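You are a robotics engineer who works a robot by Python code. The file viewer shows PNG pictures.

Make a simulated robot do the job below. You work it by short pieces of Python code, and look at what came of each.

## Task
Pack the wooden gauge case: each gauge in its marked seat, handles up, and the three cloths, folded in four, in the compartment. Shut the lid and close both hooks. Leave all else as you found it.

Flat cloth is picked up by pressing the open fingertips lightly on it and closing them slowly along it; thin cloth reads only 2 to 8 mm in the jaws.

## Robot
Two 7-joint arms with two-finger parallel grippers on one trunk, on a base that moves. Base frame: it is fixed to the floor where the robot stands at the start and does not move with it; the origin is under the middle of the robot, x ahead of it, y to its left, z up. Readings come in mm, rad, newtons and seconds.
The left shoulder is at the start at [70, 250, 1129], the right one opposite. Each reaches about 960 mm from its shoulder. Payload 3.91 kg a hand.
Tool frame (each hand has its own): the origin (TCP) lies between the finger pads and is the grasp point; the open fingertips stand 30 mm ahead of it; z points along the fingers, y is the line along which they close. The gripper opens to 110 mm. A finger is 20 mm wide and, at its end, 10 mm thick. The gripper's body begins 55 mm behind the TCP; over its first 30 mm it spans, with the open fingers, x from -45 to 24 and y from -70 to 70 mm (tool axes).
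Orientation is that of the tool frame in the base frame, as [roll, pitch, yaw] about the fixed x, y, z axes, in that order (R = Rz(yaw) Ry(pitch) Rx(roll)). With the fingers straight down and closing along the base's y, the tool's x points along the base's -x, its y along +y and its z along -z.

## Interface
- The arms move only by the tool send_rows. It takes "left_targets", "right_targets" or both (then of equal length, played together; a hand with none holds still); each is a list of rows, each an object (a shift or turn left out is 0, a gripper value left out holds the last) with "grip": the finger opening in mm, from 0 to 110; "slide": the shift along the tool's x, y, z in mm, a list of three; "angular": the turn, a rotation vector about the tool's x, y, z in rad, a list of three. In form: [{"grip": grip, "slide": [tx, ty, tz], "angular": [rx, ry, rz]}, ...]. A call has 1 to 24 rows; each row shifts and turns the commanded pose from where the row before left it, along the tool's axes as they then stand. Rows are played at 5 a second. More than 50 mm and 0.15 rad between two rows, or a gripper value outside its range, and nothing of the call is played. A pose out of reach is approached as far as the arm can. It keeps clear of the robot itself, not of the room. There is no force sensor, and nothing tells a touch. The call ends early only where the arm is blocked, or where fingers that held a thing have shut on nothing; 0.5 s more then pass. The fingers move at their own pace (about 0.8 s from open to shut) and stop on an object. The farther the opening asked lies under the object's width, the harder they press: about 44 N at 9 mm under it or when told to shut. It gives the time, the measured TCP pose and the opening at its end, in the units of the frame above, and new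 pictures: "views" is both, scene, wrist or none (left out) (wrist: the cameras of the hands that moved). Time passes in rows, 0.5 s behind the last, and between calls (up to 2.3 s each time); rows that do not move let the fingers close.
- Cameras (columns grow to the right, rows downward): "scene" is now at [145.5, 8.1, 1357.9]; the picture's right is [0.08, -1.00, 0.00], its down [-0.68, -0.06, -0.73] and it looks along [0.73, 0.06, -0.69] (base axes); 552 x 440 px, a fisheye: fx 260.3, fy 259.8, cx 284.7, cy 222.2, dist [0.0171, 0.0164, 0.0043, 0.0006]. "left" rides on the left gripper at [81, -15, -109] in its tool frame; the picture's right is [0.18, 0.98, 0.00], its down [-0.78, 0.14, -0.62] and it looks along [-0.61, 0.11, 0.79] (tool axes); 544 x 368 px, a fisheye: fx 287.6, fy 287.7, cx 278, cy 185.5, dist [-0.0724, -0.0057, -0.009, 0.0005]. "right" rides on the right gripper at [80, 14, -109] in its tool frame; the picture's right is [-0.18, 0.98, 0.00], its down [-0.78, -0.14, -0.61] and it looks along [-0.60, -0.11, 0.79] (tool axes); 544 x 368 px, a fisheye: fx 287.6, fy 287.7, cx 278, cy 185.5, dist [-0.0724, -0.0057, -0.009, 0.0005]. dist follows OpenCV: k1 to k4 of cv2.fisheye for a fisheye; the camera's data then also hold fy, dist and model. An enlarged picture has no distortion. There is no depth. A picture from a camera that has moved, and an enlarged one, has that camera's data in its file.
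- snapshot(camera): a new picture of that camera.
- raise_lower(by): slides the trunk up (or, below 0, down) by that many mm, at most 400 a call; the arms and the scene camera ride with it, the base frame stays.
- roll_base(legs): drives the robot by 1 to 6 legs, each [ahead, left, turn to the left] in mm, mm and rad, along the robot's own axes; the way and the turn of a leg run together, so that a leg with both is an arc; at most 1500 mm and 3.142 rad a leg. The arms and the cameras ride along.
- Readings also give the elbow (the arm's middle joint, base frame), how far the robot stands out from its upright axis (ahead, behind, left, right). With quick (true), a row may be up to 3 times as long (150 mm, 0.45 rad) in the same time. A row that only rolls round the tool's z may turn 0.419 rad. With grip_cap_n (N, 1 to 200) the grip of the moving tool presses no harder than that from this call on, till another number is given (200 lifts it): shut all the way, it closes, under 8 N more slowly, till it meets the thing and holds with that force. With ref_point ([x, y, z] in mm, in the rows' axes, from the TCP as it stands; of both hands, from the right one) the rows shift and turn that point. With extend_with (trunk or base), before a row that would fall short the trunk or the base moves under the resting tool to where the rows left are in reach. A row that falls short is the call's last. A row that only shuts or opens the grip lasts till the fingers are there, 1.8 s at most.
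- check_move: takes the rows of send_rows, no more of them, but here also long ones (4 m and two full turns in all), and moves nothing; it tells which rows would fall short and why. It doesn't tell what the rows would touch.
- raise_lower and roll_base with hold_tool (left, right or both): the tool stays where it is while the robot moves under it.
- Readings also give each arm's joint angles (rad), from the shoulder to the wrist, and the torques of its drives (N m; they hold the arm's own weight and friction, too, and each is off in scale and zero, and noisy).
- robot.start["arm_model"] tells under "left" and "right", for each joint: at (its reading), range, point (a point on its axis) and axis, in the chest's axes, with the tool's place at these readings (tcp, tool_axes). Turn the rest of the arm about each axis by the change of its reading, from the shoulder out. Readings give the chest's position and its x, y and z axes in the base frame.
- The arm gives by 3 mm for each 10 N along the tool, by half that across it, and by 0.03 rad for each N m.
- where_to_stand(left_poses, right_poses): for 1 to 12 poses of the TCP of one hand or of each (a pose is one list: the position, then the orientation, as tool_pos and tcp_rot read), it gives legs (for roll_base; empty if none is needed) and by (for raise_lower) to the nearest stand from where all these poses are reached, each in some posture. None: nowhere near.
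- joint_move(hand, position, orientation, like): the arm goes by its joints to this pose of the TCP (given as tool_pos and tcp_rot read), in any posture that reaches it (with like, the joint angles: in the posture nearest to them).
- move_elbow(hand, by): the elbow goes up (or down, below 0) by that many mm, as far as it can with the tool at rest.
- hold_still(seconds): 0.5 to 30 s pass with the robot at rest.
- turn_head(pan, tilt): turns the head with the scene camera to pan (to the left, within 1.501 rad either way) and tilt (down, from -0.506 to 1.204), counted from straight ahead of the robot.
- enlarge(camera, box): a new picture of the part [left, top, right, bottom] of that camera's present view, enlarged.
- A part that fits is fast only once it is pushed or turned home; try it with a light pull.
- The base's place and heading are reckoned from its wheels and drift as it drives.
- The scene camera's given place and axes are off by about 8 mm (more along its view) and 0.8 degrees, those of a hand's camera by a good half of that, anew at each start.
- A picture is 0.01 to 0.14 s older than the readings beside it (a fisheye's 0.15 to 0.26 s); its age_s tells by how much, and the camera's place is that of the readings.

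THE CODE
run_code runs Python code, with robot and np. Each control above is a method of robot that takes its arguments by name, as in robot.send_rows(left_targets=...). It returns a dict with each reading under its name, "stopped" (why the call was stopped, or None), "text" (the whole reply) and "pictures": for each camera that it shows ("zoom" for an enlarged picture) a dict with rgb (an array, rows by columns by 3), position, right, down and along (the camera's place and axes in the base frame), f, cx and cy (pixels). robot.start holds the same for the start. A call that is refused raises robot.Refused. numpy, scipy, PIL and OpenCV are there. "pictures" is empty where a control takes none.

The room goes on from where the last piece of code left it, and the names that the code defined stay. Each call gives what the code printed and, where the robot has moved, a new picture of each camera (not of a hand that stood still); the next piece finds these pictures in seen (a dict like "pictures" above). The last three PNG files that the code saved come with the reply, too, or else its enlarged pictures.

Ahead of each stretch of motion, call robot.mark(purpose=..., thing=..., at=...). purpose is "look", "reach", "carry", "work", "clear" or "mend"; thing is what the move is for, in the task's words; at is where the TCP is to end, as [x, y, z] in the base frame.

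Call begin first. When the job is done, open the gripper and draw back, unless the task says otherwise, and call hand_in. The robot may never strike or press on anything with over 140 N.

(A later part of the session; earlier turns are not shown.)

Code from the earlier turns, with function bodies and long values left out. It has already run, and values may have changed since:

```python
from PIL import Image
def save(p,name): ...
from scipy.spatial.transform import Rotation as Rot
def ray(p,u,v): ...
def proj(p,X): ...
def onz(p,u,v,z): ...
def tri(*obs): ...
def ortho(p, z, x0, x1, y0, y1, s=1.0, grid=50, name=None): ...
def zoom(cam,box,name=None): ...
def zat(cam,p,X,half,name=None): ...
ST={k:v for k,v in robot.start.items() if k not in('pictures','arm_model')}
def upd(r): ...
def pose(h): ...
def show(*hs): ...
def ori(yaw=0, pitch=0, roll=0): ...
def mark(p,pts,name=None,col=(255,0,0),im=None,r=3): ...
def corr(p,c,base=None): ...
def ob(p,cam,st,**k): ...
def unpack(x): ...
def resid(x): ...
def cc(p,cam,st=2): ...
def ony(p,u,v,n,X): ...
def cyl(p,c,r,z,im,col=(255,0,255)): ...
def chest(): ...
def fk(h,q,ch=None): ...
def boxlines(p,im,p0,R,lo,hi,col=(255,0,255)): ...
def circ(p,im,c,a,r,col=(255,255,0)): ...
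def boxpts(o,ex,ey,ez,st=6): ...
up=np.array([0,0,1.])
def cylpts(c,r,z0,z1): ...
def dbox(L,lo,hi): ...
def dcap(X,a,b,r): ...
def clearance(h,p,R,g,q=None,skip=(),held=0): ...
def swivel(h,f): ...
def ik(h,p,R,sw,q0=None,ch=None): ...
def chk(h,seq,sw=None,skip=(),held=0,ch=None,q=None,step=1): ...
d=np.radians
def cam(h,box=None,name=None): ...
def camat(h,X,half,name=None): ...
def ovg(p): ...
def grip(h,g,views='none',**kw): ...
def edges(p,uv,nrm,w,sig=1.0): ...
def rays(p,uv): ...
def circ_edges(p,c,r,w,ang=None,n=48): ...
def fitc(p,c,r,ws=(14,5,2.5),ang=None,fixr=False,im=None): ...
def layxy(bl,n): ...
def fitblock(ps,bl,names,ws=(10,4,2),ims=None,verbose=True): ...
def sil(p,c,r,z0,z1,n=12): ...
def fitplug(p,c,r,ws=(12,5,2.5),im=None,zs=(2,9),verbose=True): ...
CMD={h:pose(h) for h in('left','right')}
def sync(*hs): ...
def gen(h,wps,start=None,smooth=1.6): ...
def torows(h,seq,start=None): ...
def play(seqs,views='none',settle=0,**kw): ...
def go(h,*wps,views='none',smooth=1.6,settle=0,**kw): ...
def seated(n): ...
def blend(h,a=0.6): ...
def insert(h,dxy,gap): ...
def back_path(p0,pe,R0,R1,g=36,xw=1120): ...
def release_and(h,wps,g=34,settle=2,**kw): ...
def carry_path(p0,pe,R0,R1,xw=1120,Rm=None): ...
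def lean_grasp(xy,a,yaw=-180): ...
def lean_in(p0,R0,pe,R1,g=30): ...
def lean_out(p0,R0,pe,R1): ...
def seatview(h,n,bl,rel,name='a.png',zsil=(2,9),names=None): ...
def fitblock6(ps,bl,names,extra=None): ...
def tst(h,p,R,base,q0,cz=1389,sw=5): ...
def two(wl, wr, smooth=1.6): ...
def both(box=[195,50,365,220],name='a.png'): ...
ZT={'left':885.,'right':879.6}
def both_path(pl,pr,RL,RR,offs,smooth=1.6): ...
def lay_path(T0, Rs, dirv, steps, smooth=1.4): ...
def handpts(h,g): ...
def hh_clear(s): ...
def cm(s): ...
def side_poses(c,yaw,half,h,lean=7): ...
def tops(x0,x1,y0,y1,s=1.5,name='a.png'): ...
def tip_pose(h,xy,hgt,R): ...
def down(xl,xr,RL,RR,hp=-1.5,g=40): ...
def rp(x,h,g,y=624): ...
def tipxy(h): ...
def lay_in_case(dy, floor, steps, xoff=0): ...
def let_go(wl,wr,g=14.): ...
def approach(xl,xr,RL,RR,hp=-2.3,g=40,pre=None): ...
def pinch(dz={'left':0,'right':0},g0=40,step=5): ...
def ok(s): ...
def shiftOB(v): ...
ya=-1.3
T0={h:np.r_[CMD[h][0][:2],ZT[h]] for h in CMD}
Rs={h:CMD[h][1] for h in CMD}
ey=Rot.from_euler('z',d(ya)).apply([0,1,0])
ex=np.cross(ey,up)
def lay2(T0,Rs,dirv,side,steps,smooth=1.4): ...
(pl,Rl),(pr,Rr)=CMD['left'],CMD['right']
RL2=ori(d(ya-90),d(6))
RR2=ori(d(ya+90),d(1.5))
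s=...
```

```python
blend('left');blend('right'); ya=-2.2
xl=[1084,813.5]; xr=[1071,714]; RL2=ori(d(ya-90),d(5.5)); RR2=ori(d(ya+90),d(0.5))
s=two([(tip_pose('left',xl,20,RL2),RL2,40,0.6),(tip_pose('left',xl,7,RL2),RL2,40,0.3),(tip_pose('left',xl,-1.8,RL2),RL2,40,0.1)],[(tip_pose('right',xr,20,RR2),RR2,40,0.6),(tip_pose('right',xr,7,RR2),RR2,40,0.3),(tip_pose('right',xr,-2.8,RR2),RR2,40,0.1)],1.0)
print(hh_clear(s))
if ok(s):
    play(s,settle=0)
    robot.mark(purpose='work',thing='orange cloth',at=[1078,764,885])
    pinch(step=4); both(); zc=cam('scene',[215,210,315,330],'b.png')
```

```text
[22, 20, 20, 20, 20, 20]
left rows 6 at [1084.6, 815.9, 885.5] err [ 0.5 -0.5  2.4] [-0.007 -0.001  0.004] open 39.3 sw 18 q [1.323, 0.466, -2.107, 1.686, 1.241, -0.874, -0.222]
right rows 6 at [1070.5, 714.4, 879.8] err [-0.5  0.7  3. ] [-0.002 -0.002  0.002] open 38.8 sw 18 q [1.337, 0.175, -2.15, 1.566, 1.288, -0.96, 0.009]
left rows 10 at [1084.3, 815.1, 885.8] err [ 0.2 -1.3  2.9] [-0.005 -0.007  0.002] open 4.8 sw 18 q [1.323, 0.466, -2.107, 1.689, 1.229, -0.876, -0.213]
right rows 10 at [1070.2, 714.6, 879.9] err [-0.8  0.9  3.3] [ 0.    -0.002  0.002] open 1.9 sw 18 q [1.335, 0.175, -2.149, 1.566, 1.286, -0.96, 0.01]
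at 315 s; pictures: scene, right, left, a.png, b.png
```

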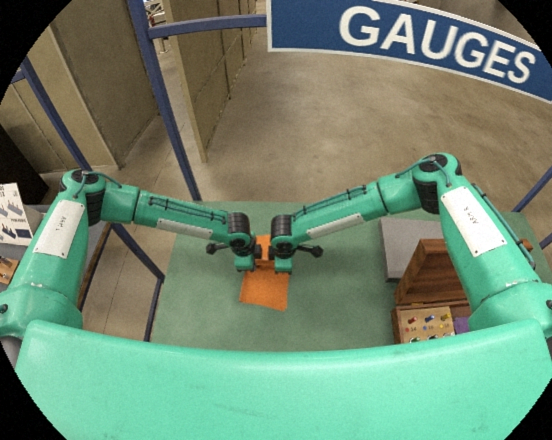

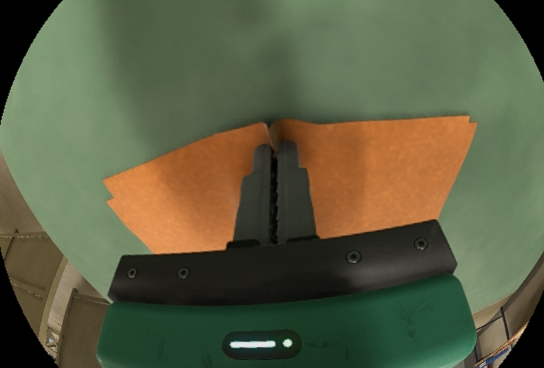

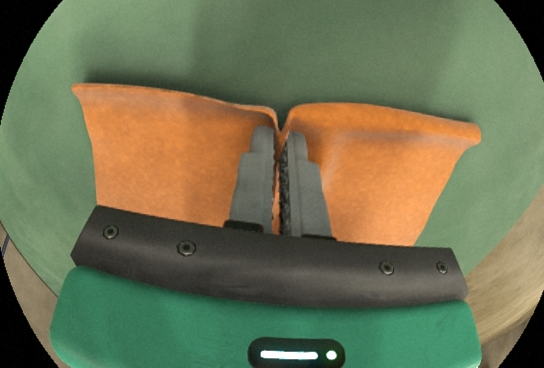

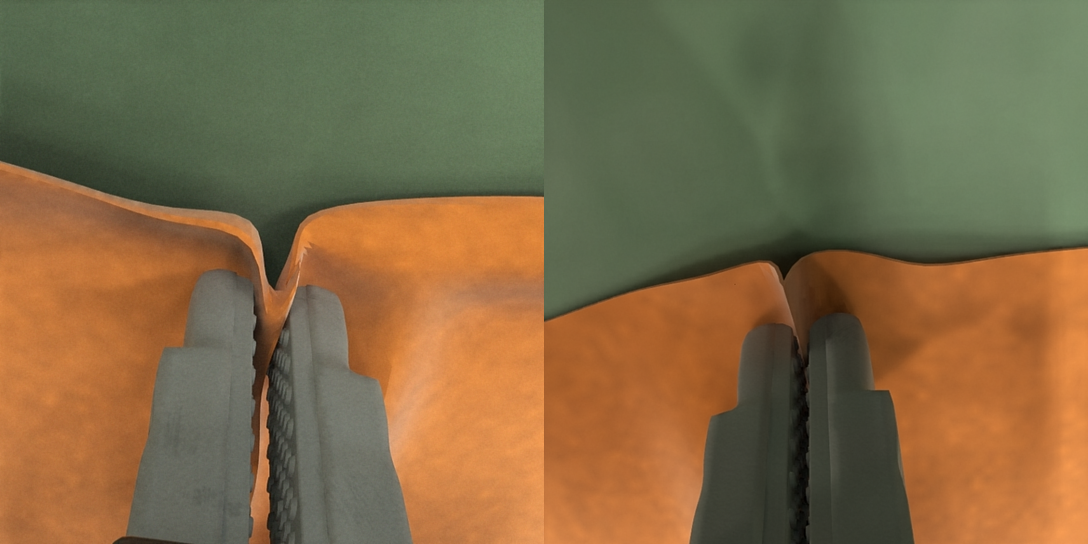

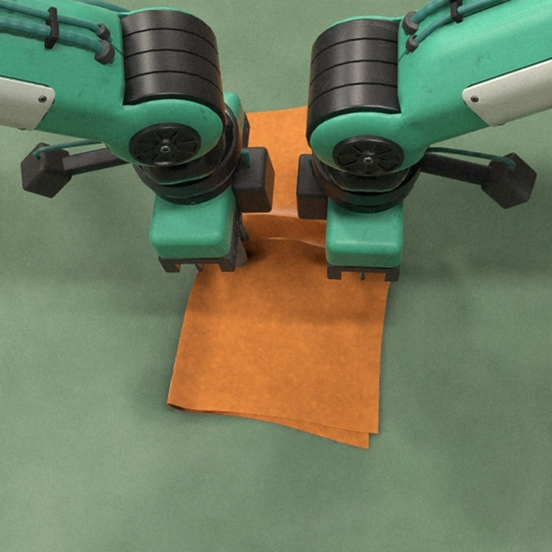

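```python
a=cam('right',[235,95,345,205],'a.png'); zc=cam('scene',[245,235,290,280],'b.png')
pr_=cam('right')
for nm,uv in dict(botnear=(477,123),botfar=(106,199),topnear=(469,115),topfar=(103,182)).items(): print(nm,onz(pr_,*uv,846))
```

```text
botnear [931.768 715.704 846.   ]
botfar [1208.899  721.69   846.   ]
topnear [940.724 708.774 846.   ]
topfar [1200.939  706.317  846.   ]
at 315 s; pictures: a.png, b.png
```

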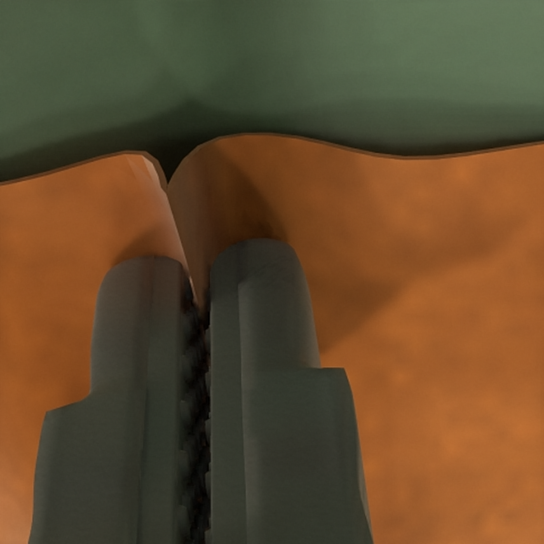

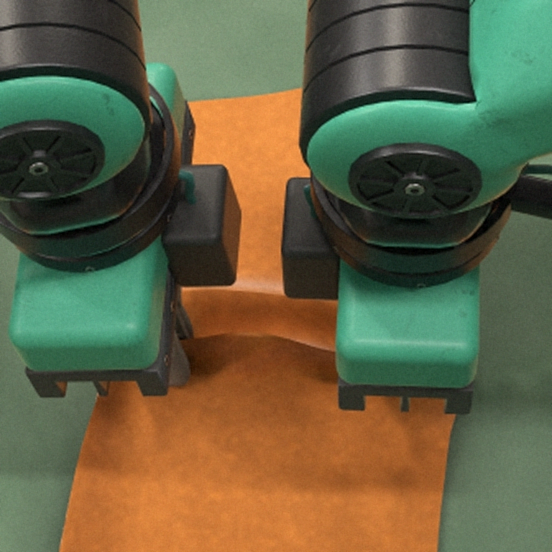

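```python
robot.mark(purpose='mend',thing='orange cloth',at=[1071,722,882])
RL3=ori(d(ya-90),d(10))
def rp(x,y,h,g): return (tip_pose('right',[x,y],h,RR2),RR2,g)
def lp(h,a): R=ori(d(ya-90),d(a)); return (tip_pose('left',xl,h,R),R,0.)
sl=[lp(3,6),lp(8,7),lp(14,8),lp(20,9),lp(25,10),lp(27,10)]
sr=[rp(1071,714,3,0),rp(1071,714,6,0),rp(1071,714,7,30),rp(1071,716,7,50),rp(1071,719,7,50),rp(1071,721,7,50)]
s={'left':sl,'right':sr}; print(hh_clear(s))
if ok(s):
    play(s,settle=3); a=cam('right',[215,85,335,205],'a.png'); zc=cam('scene',[245,235,290,280],'b.png')
    pr_=cam('right')
```

```text
[21, 22, 24, 23, 22, 20]
left rows 9 at [1084.8, 818.6, 912.3] err [ 0.6 -0.1  0.8] [0.002 0.002 0.001] open 2.4 sw 18 q [1.361, 0.525, -2.089, 1.751, 1.281, -0.841, -0.255]
right rows 9 at [1071.1, 720.8, 886.9] err [0.1 0.1 0.3] [0.    0.001 0.002] open 50.2 sw 18 q [1.344, 0.169, -2.136, 1.573, 1.295, -0.976, 0.014]
at 317 s; pictures: scene, right, left, a.png, b.png
```

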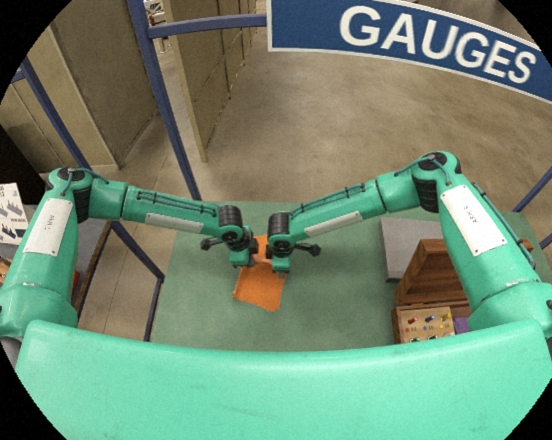

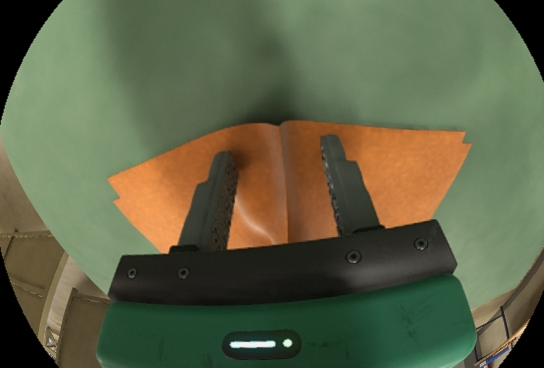

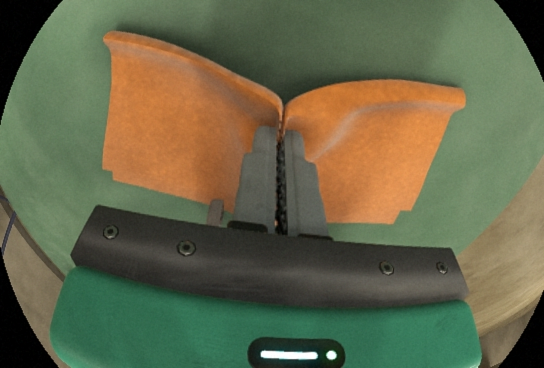

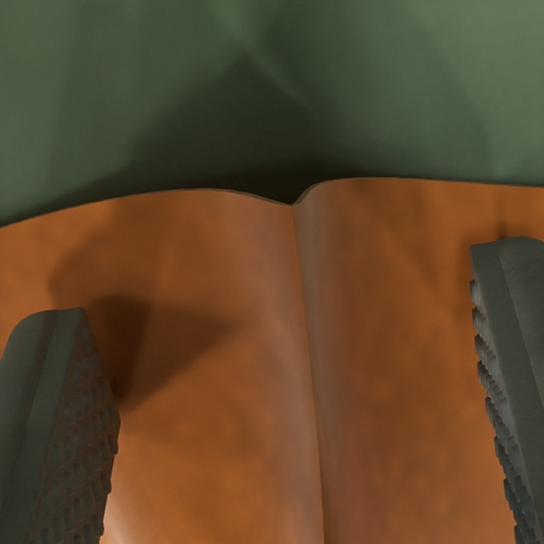

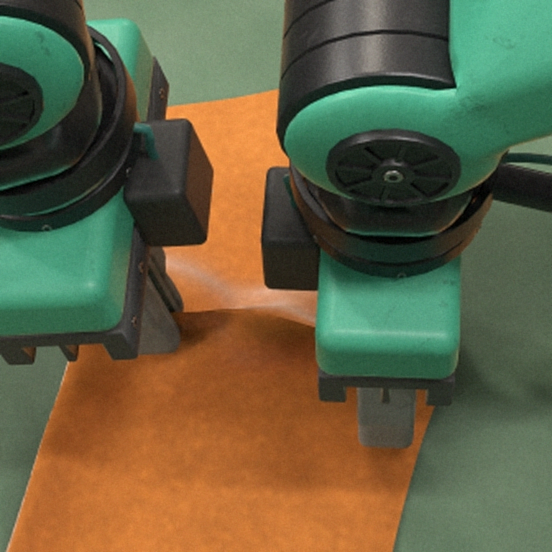

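```python
for nm,uv in dict(botnear=(472,143),botfar=(113,202),topnear=(465,131),topfar=(108,180)).items(): print(nm,onz(pr_,*uv,846))
a=cam('left',[225,80,335,190],'a.png'); zc=cam('scene',[215,215,315,325],'b.png')
```

```text
botnear [928.28  743.661 846.   ]
botfar [1211.106  736.967  846.   ]
topnear [937.58 732.2  846.  ]
topfar [1201.946  716.007  846.   ]
at 317 s; pictures: a.png, b.png
```

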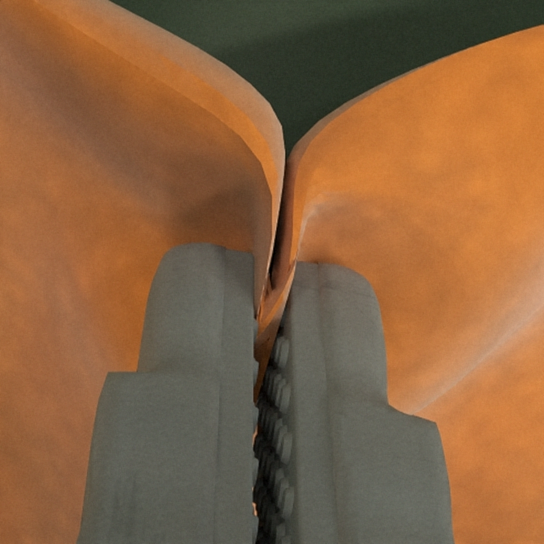

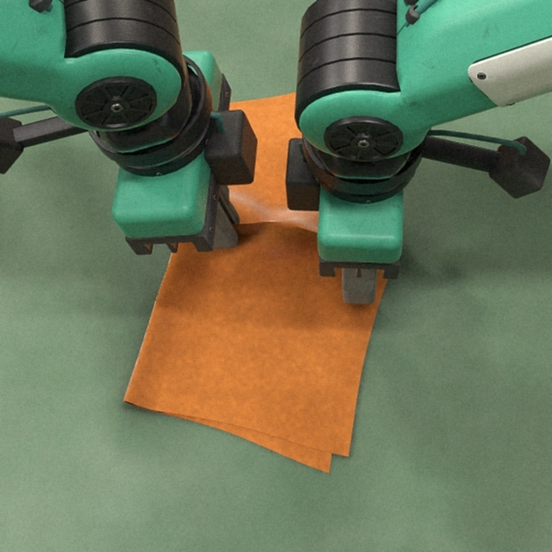

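```python
sl=[lp(26,13),lp(24,16.5),lp(22,17)]
sr=[rp(1070,724,7,44),rp(1070,729,7,44),rp(1070,732,5,44),rp(1070,732,1,44),rp(1070,732,-3,44),rp(1070,732,-3.5,44)]
s={'left':sl,'right':sr}; print(hh_clear(s))
if ok(s):
    play(s); pinch({'right':0},g0=44,step=4)
    a=cam('right',[215,85,335,205],'a.png'); zc=cam('scene',[215,215,315,325],'b.png'); print(ST['left_opening'])
```

```text
[22, 23, 20, 21, 20, 20]
left rows 3 at [1084.2, 822.3, 907.0] err [-0.1  0.   1.3] [-0.    -0.     0.002] open 2.4 sw 17 q [1.319, 0.588, -2.061, 1.745, 1.319, -0.726, -0.36]
right rows 6 at [1070.0, 733.0, 879.5] err [0.  1.3 3.4] [-0.002  0.002  0.002] open 44.2 sw 17 q [1.323, 0.14, -2.131, 1.536, 1.297, -0.979, 0.009]
right rows 11 at [1069.9, 733.2, 879.6] err [-0.1  1.5  3.7] [ 0.    -0.     0.003] open 2.6 sw 17 q [1.321, 0.141, -2.129, 1.538, 1.292, -0.979, 0.012]
2.4
at 327 s; pictures: scene, right, left, a.png, b.png
```

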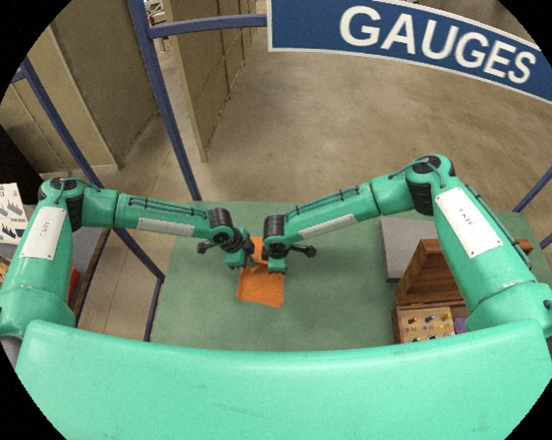

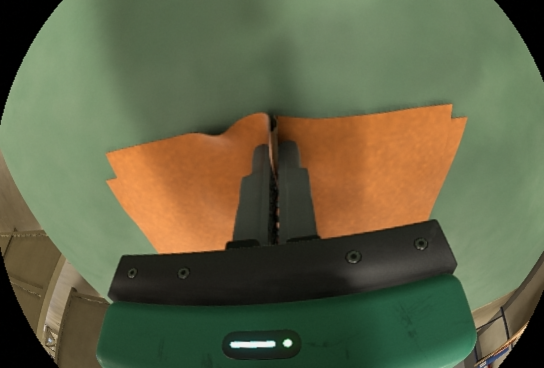

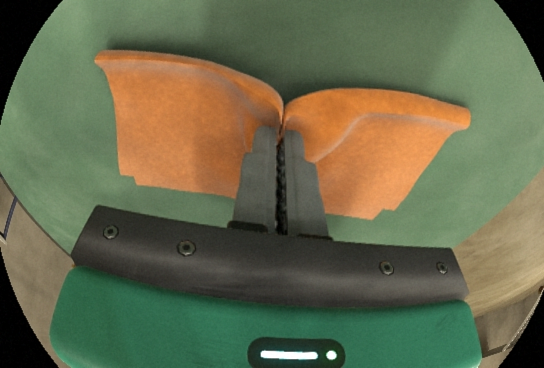

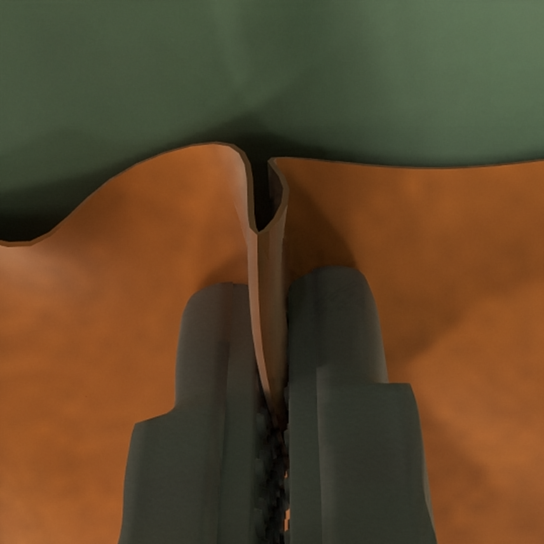

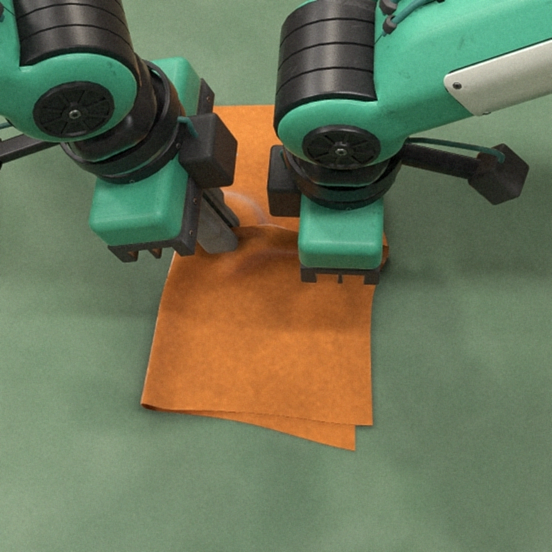

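```python
pr_=cam('right')
for nm,uv in dict(botnear=(468,117),botfar=(106,182),topnear=(452,104),topfar=(106,155)).items(): print(nm,onz(pr_,*uv,846))
a=cam('right',[170,85,290,185],'a.png')
```

```text
botnear [940.995 728.728 846.   ]
botfar [1197.361  725.658  846.   ]
topnear [956.377 718.085 846.   ]
topfar [1183.146  705.124  846.   ]
at 327 s; pictures: a.png
```

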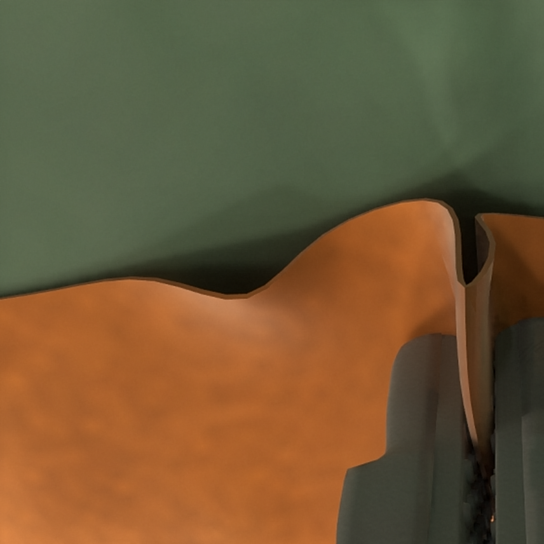

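```python
s={'left':[lp(25,17),lp(28,17),lp(30,17)],'right':[rp(1070,732,7,0),rp(1070,732,17,0),rp(1070,732,26,0)]}
play(s,settle=3); a=cam('right',[195,75,325,205],'a.png'); pr_=cam('right'); zc=cam('scene',[215,215,315,325],'b.png')
```

```text
left rows 6 at [1085.4, 822.2, 914.5] err [ 1.1 -0.1  0.8] [-0.    -0.     0.002] open 2.4 sw 17 q [1.333, 0.595, -2.056, 1.761, 1.326, -0.738, -0.356]
right rows 6 at [1069.4, 732.8, 906.1] err [-0.6  1.1  0.5] [-0.002  0.002  0.002] open 2.6 sw 17 q [1.374, 0.155, -2.119, 1.595, 1.319, -1.004, 0.028]
at 328 s; pictures: scene, right, left, a.png, b.png
```

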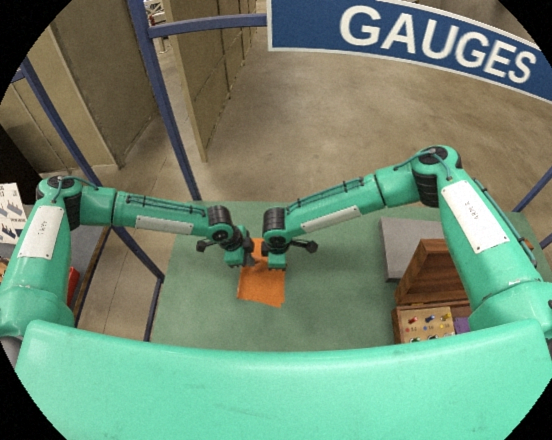

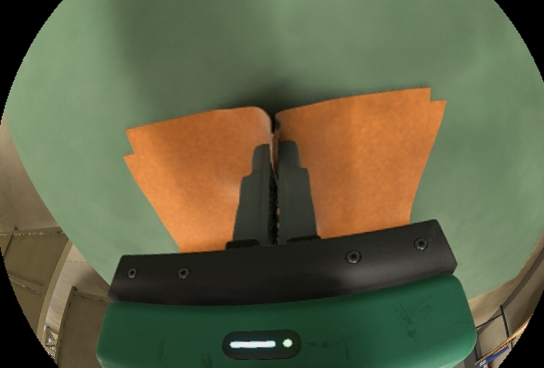

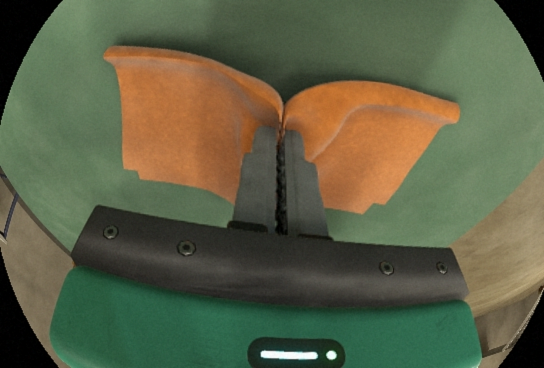

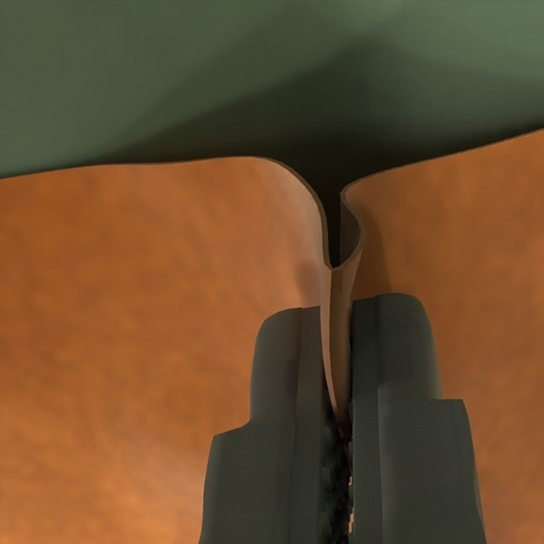

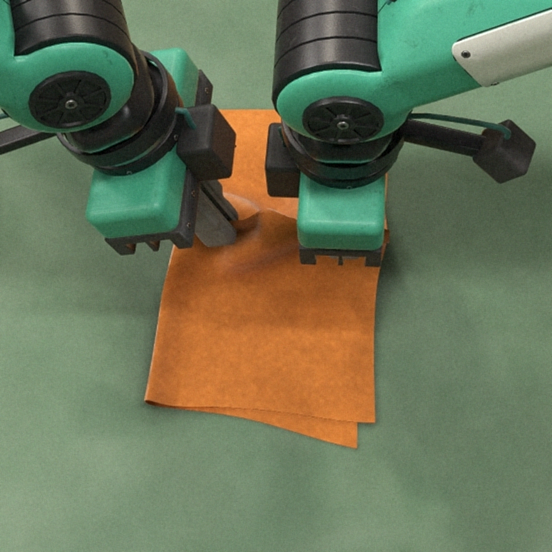

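```python
for nm,uv in dict(botnear=(447,101),botfar=(123,157),topnear=(430,88),topfar=(125,131)).items(): print(nm,onz(pr_,*uv,846))
l_=cam('left')
for nm,uv in dict(crease_near=(104,54),crease_far=(460,112)).items(): print(nm,onz(l_,*uv,858))
a=cam('left',[90,30,190,130],'a.png'); b=cam('left',[380,70,480,170],'b.png')
```

```text
botnear [942.467 728.475 846.   ]
botfar [1190.683  722.014  846.   ]
topnear [958.324 717.082 846.   ]
topfar [1177.045  701.967  846.   ]
crease_near [973.271 851.246 858.   ]
crease_far [1201.141  846.476  858.   ]
at 328 s; pictures: a.png, b.png
```

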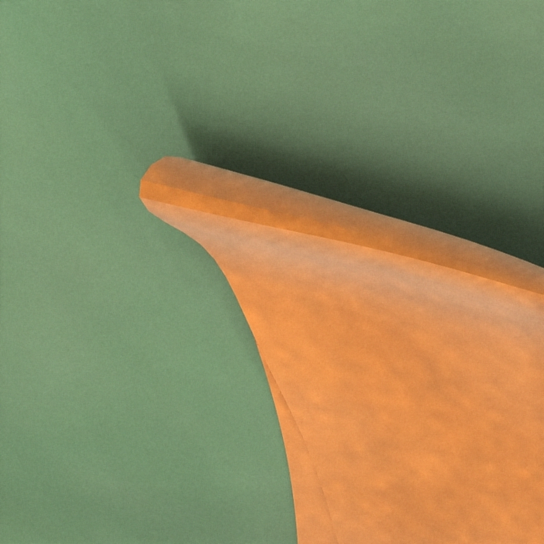

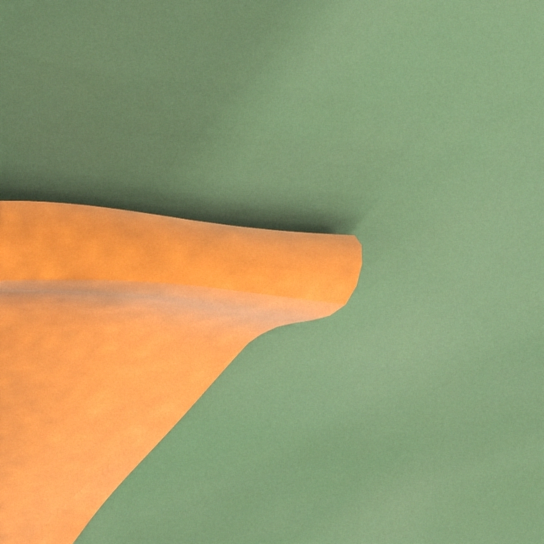

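```python
s={'left':[lp(h,17) for h in(38,50,62,72,76)],'right':[rp(1070,732,h,0) for h in(34,46,58,67,70)]}
play(s,settle=3); a=cam('right',[130,30,440,230],'a.png'); pr_=cam('right'); zc=cam('scene',[215,215,315,325],'b.png')
```

```text
left rows 8 at [1084.5, 822.7, 960.2] err [0.2 0.4 0.5] [-0.     0.002  0.001] open 2.4 sw 16 q [1.407, 0.63, -2.039, 1.847, 1.365, -0.792, -0.339]
right rows 8 at [1070.0, 732.5, 950.3] err [0.  0.8 0.7] [-0.004  0.002  0.002] open 2.6 sw 17 q [1.44, 0.182, -2.08, 1.672, 1.361, -1.054, 0.04]
at 330 s; pictures: scene, right, left, a.png, b.png
```

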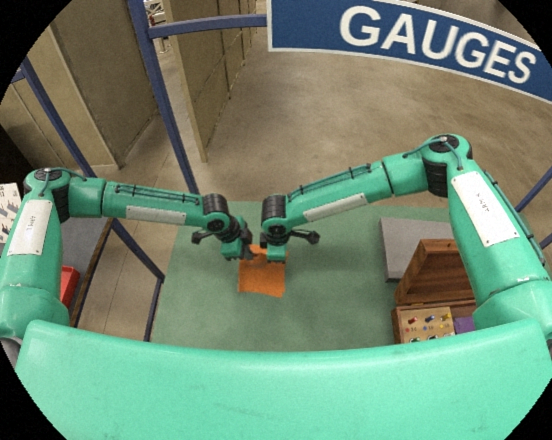

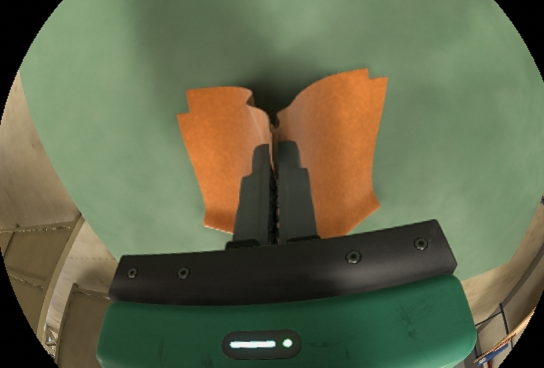

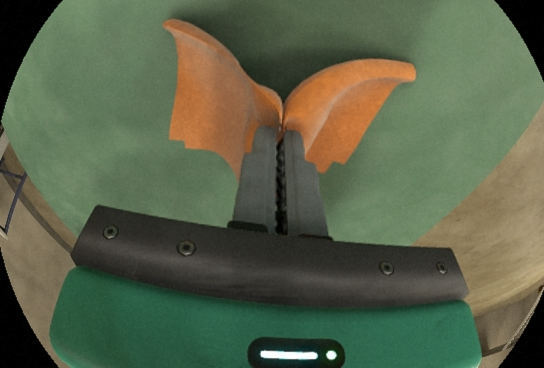

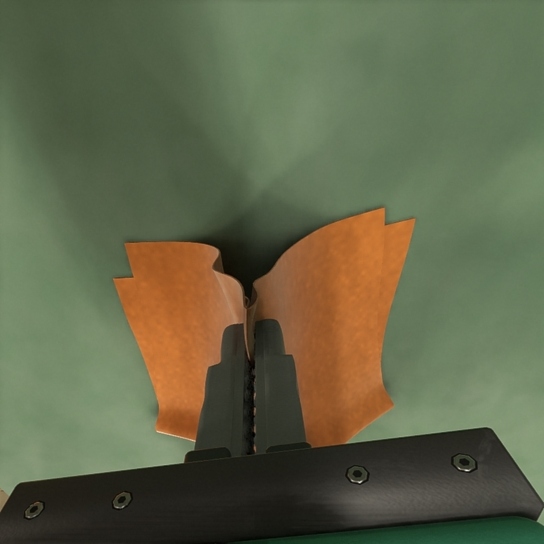

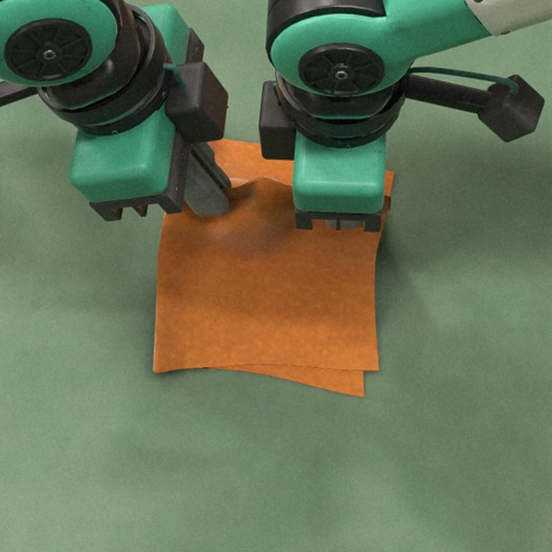

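```python
robot.mark(purpose='carry',thing='orange cloth',at=[740,100,910])
RLc=ori(d(-1.5-90),d(12.5)); RRc=ori(d(-1.5+90),d(1.5))
s=two([(tip_pose('left',[1086,817],226,RLc),RLc,0,0.5)],[(tip_pose('right',[1074,728],221,RRc),RRc,0,0.5)]); print(hh_clear(s))
if ok(s): play(s,settle=4); both([170,20,390,220]); zc=cam('scene',[215,180,325,300],'b.png')
```

```text
[21, 21, 21, 21, 21, 22, 22, 22, 22]
left rows 13 at [1085.7, 824.4, 1111.3] err [-0.5  0.9  1. ] [-0.004  0.002  0.   ] open 2.4 sw 15 q [1.679, 0.681, -1.951, 2.019, 1.573, -1.038, -0.284]
right rows 13 at [1073.9, 727.7, 1101.1] err [-0.1  0.5  0.5] [ 0.002 -0.004 -0.002] open 2.6 sw 18 q [1.682, 0.272, -1.948, 1.857, 1.571, -1.18, 0.017]
at 333 s; pictures: scene, right, left, a.png, b.png
```

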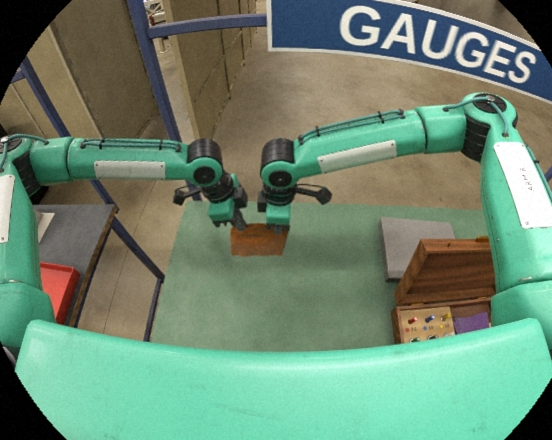

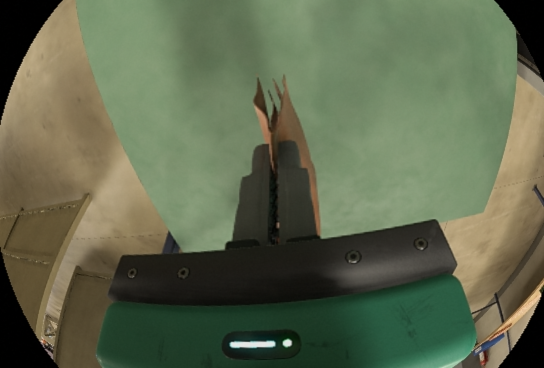

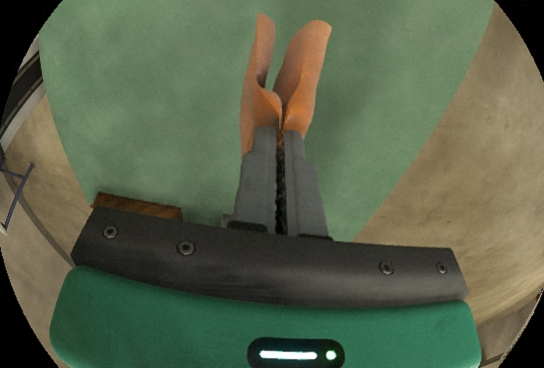

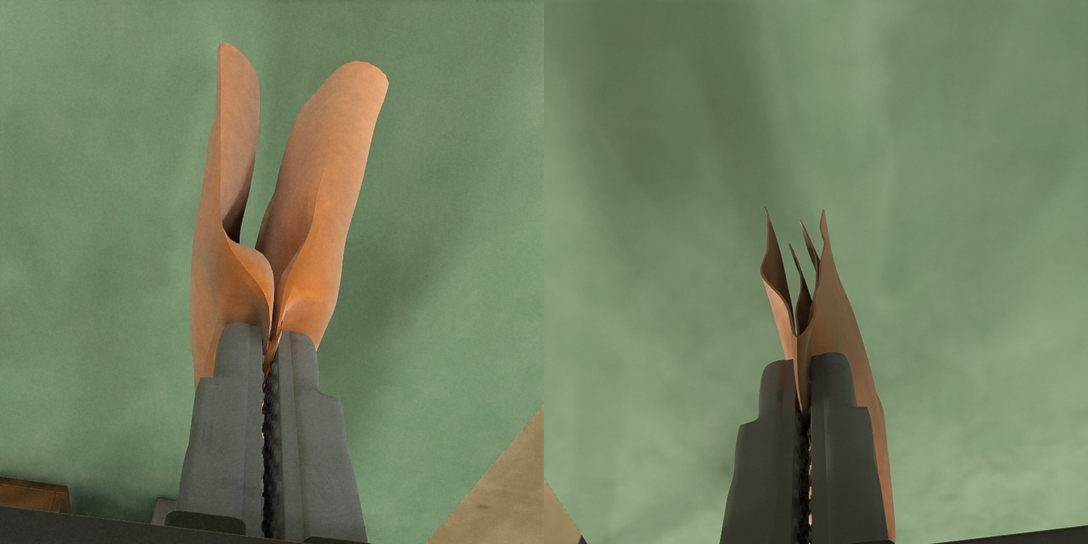

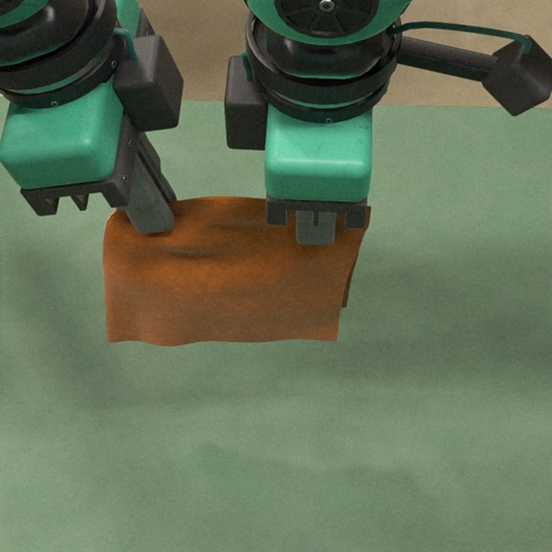

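```python
r=upd(robot.roll_base(legs=[[-258,-170,0],[0,-488,0]])); print(ST['robot x, y, heading']); upd(robot.hold_still(seconds=0.5)); sync(); show()
zc=cam('scene',[180,170,360,350],'a.png')
ZP={'left':859.,'right':854.}; tops(640,960,-40,280,1.7,'c.png')
```

```text
[307.5, 56.7, -0.021]
left [810.6, 156.0, 1111.0] [-3.14, 0.222, 1.532] open 2.4 elbow [711.1, 534.9, 1416.1] q [1.679, 0.679, -1.951, 2.018, 1.573, -1.038, -0.284]
right [797.3, 59.5, 1101.0] [-3.138, 0.028, -1.611] open 2.6 elbow [762.0, -292.2, 1424.0] q [1.682, 0.272, -1.948, 1.857, 1.571, -1.18, 0.017]
at 339 s; pictures: scene, right, left, a.png, c.png
```

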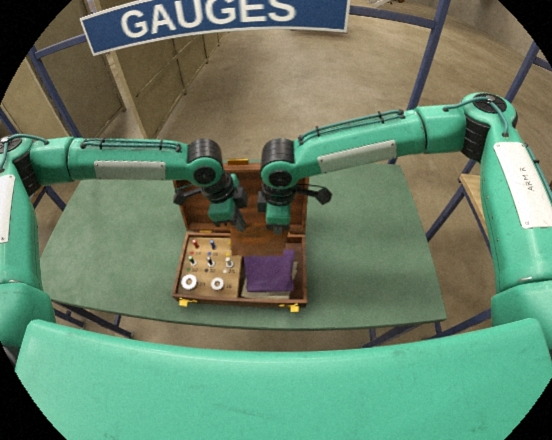

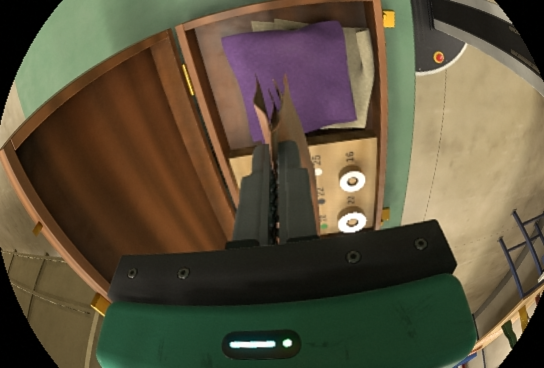

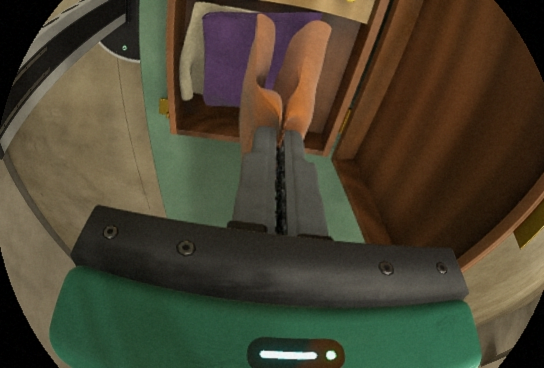

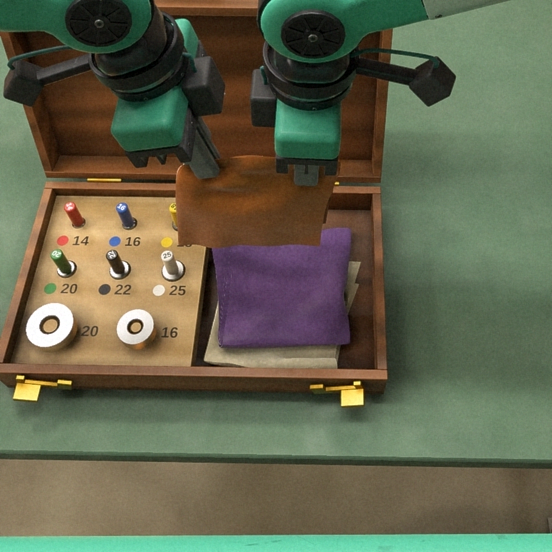

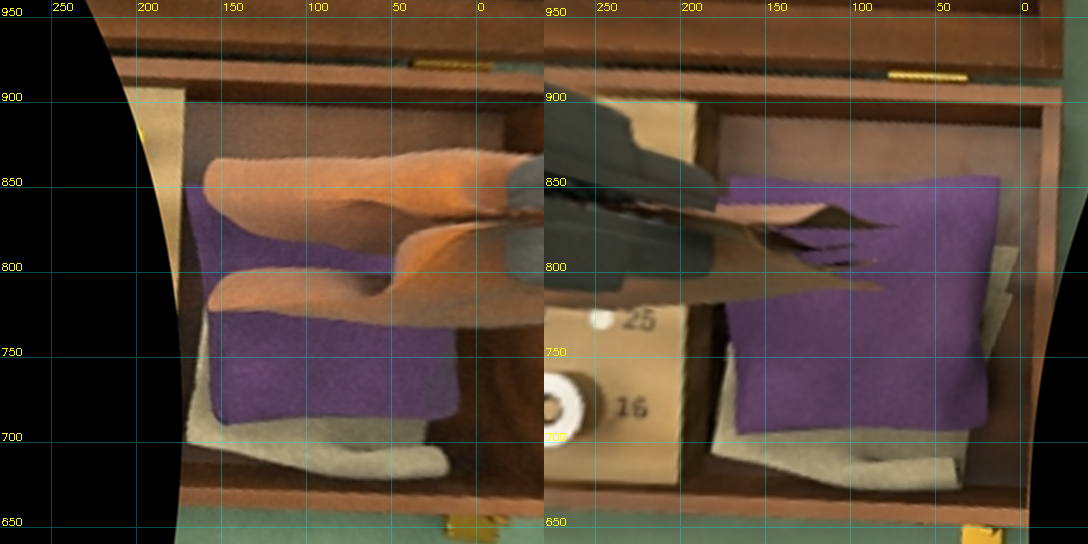

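```python
l_=cam('left'); r_=cam('right')
a=tri((zc,178,245),(l_,259,14)); b=tri((zc,320,245),(r_,284,75)); print(a,b,tipxy('left'),tipxy('right'))
shiftOB([0,-12,0])
x0=tipxy('left')[0]; Rs={h:CMD[h][1] for h in CMD}; FL=19
dy=86-(a[0][1]+min(b[0][1],tipxy('right')[1]-36))/2; print(dy)
T0={h:np.r_[tipxy(h)[:2]+[0,dy],ZT[h]-30+FL]-30*Rs[h].apply([0,0,1]) for h in CMD}
exc=Rot.from_euler('z',d(-1.8)).apply([1,0,0])
s=lay_path(T0,Rs,-exc,[(x0-890,160,15,0.45),(x0-890,152,15,0.08),(x0-888,120,15,0.35),(x0-810,62,20,0.4),(x0-738,12,22,0.35)])
for h in s: print(h,min(clearance(h,p,R,8) [0] for p,R,g in s[h]))
print(len(s['left']),ok(s),min(hh_clear(s)))
```

```text
(array([785.709, 191.5  , 976.857]), array([1.5, 1.5])) (array([788.28 ,  48.557, 963.523]), array([1.1, 1.1])) [ 810.296  149.401 1081.736] [ 797.441   60.335 1071.012]
-21.917444767895176
left (22.9, 'case', 'fing')
right (10.8, 'case', 'fing')
21 True 22
at 339 s; pictures: scene
```

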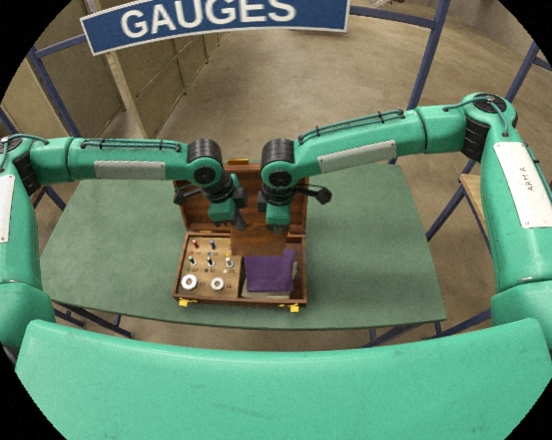

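```python
T0={h:np.r_[tipxy(h)[:2]+[0,-19],ZT[h]-30+FL]-30*Rs[h].apply([0,0,1]) for h in CMD}
s=lay_path(T0,Rs,-exc,[(x0-886,160,15,0.45),(x0-886,152,15,0.08),(x0-884,120,15,0.35),(x0-810,62,20,0.4),(x0-738,12,22,0.35)])
if ok(s): play(s,settle=3); both([100,0,440,230])
```

```text
left rows 24 at [726.9, 139.2, 913.3] err [-0.5 -0.4  0.1] [-0.001  0.     0.004] open 2.4 sw 8 q [1.176, 0.609, -2.086, 2.087, 0.384, -1.026, 0.319]
right rows 24 at [713.5, 43.8, 908.5] err [-0.3  0.7  0.1] [ 0.001  0.002 -0.   ] open 2.6 sw 14 q [1.323, 0.168, -2.239, 1.955, 0.628, -1.232, 0.632]
at 344 s; pictures: scene, right, left, a.png
```

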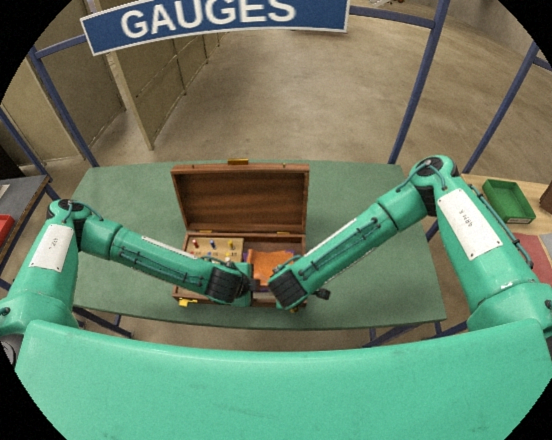

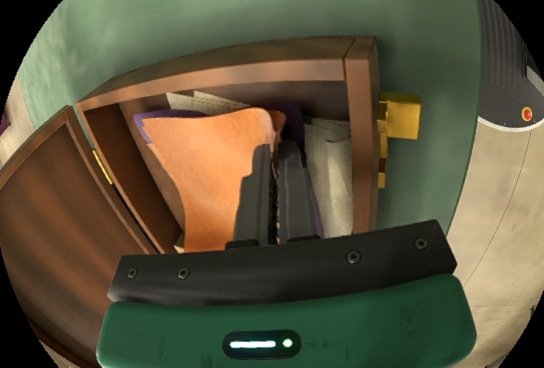

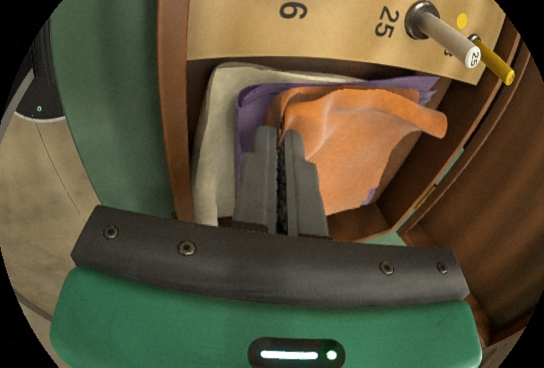

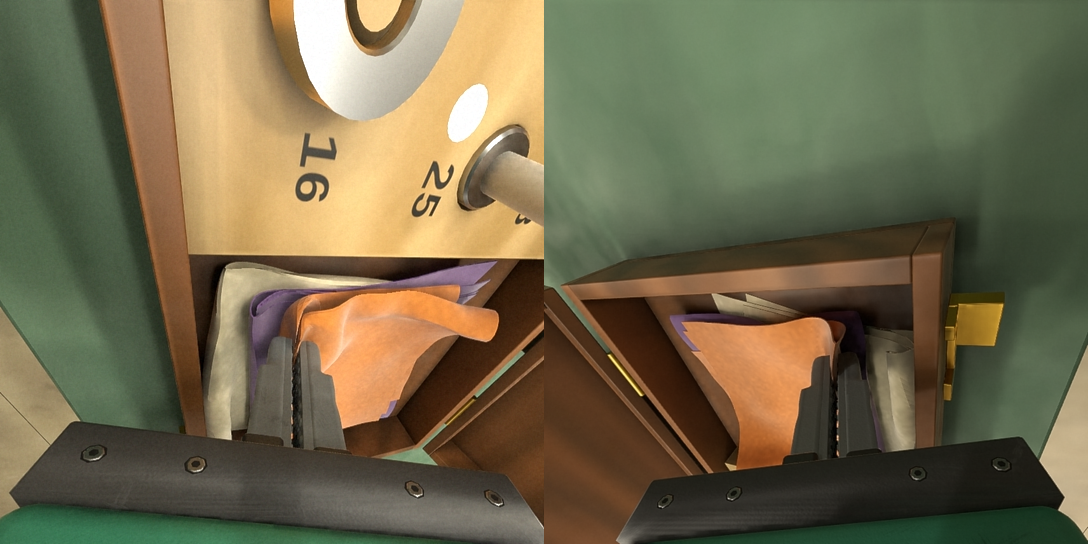

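```python
robot.mark(purpose='clear',thing='orange cloth',at=[700,0,1010])
(pl,Rl),(pr,Rr)=CMD['left'],CMD['right']
o1=np.array([-10,0,20.]); o2=np.array([-32,0,44.])
s=let_go([(pl+o1,Rl,None,0.4),(pl+o2,Rl,None,0.5),([760,190,1080],ori(d(-91.8),0,0),30)],[(pr+o1,Rr,None,0.4),(pr+o2,Rr,None,0.5),([680,-20,1010],Rr,30)])
print(hh_clear(s))
if ok(s):
    play(s,settle=3); zc=cam('scene',[225,225,325,325],'a.png'); a=cam('left',[170,20,400,230]); b=cam('right',[130,20,400,230]); Image.fromarray(np.hstack([a['rgb'],b['rgb']])).save('b.png')
    ortho(zc,872,660,920,-30,200,2.5,50,'c.png')
```

```text
[23, 23, 23, 23, 34, 61, 92, 117, 126]
left rows 12 at [759.3, 189.9, 1079.5] err [-0.7 -0.1 -0.5] [-0.    -0.004  0.005] open 28.6 sw 14 q [1.62, 0.681, -1.976, 2.145, 1.386, -1.237, -0.089]
right rows 12 at [680.1, -19.8, 1010.4] err [0.1 0.2 0.4] [0.001 0.005 0.   ] open 28.2 sw 17 q [1.51, 0.337, -2.222, 2.307, 0.688, -1.335, 0.672]
at 351 s; pictures: scene, right, left, a.png, b.png, c.png
```

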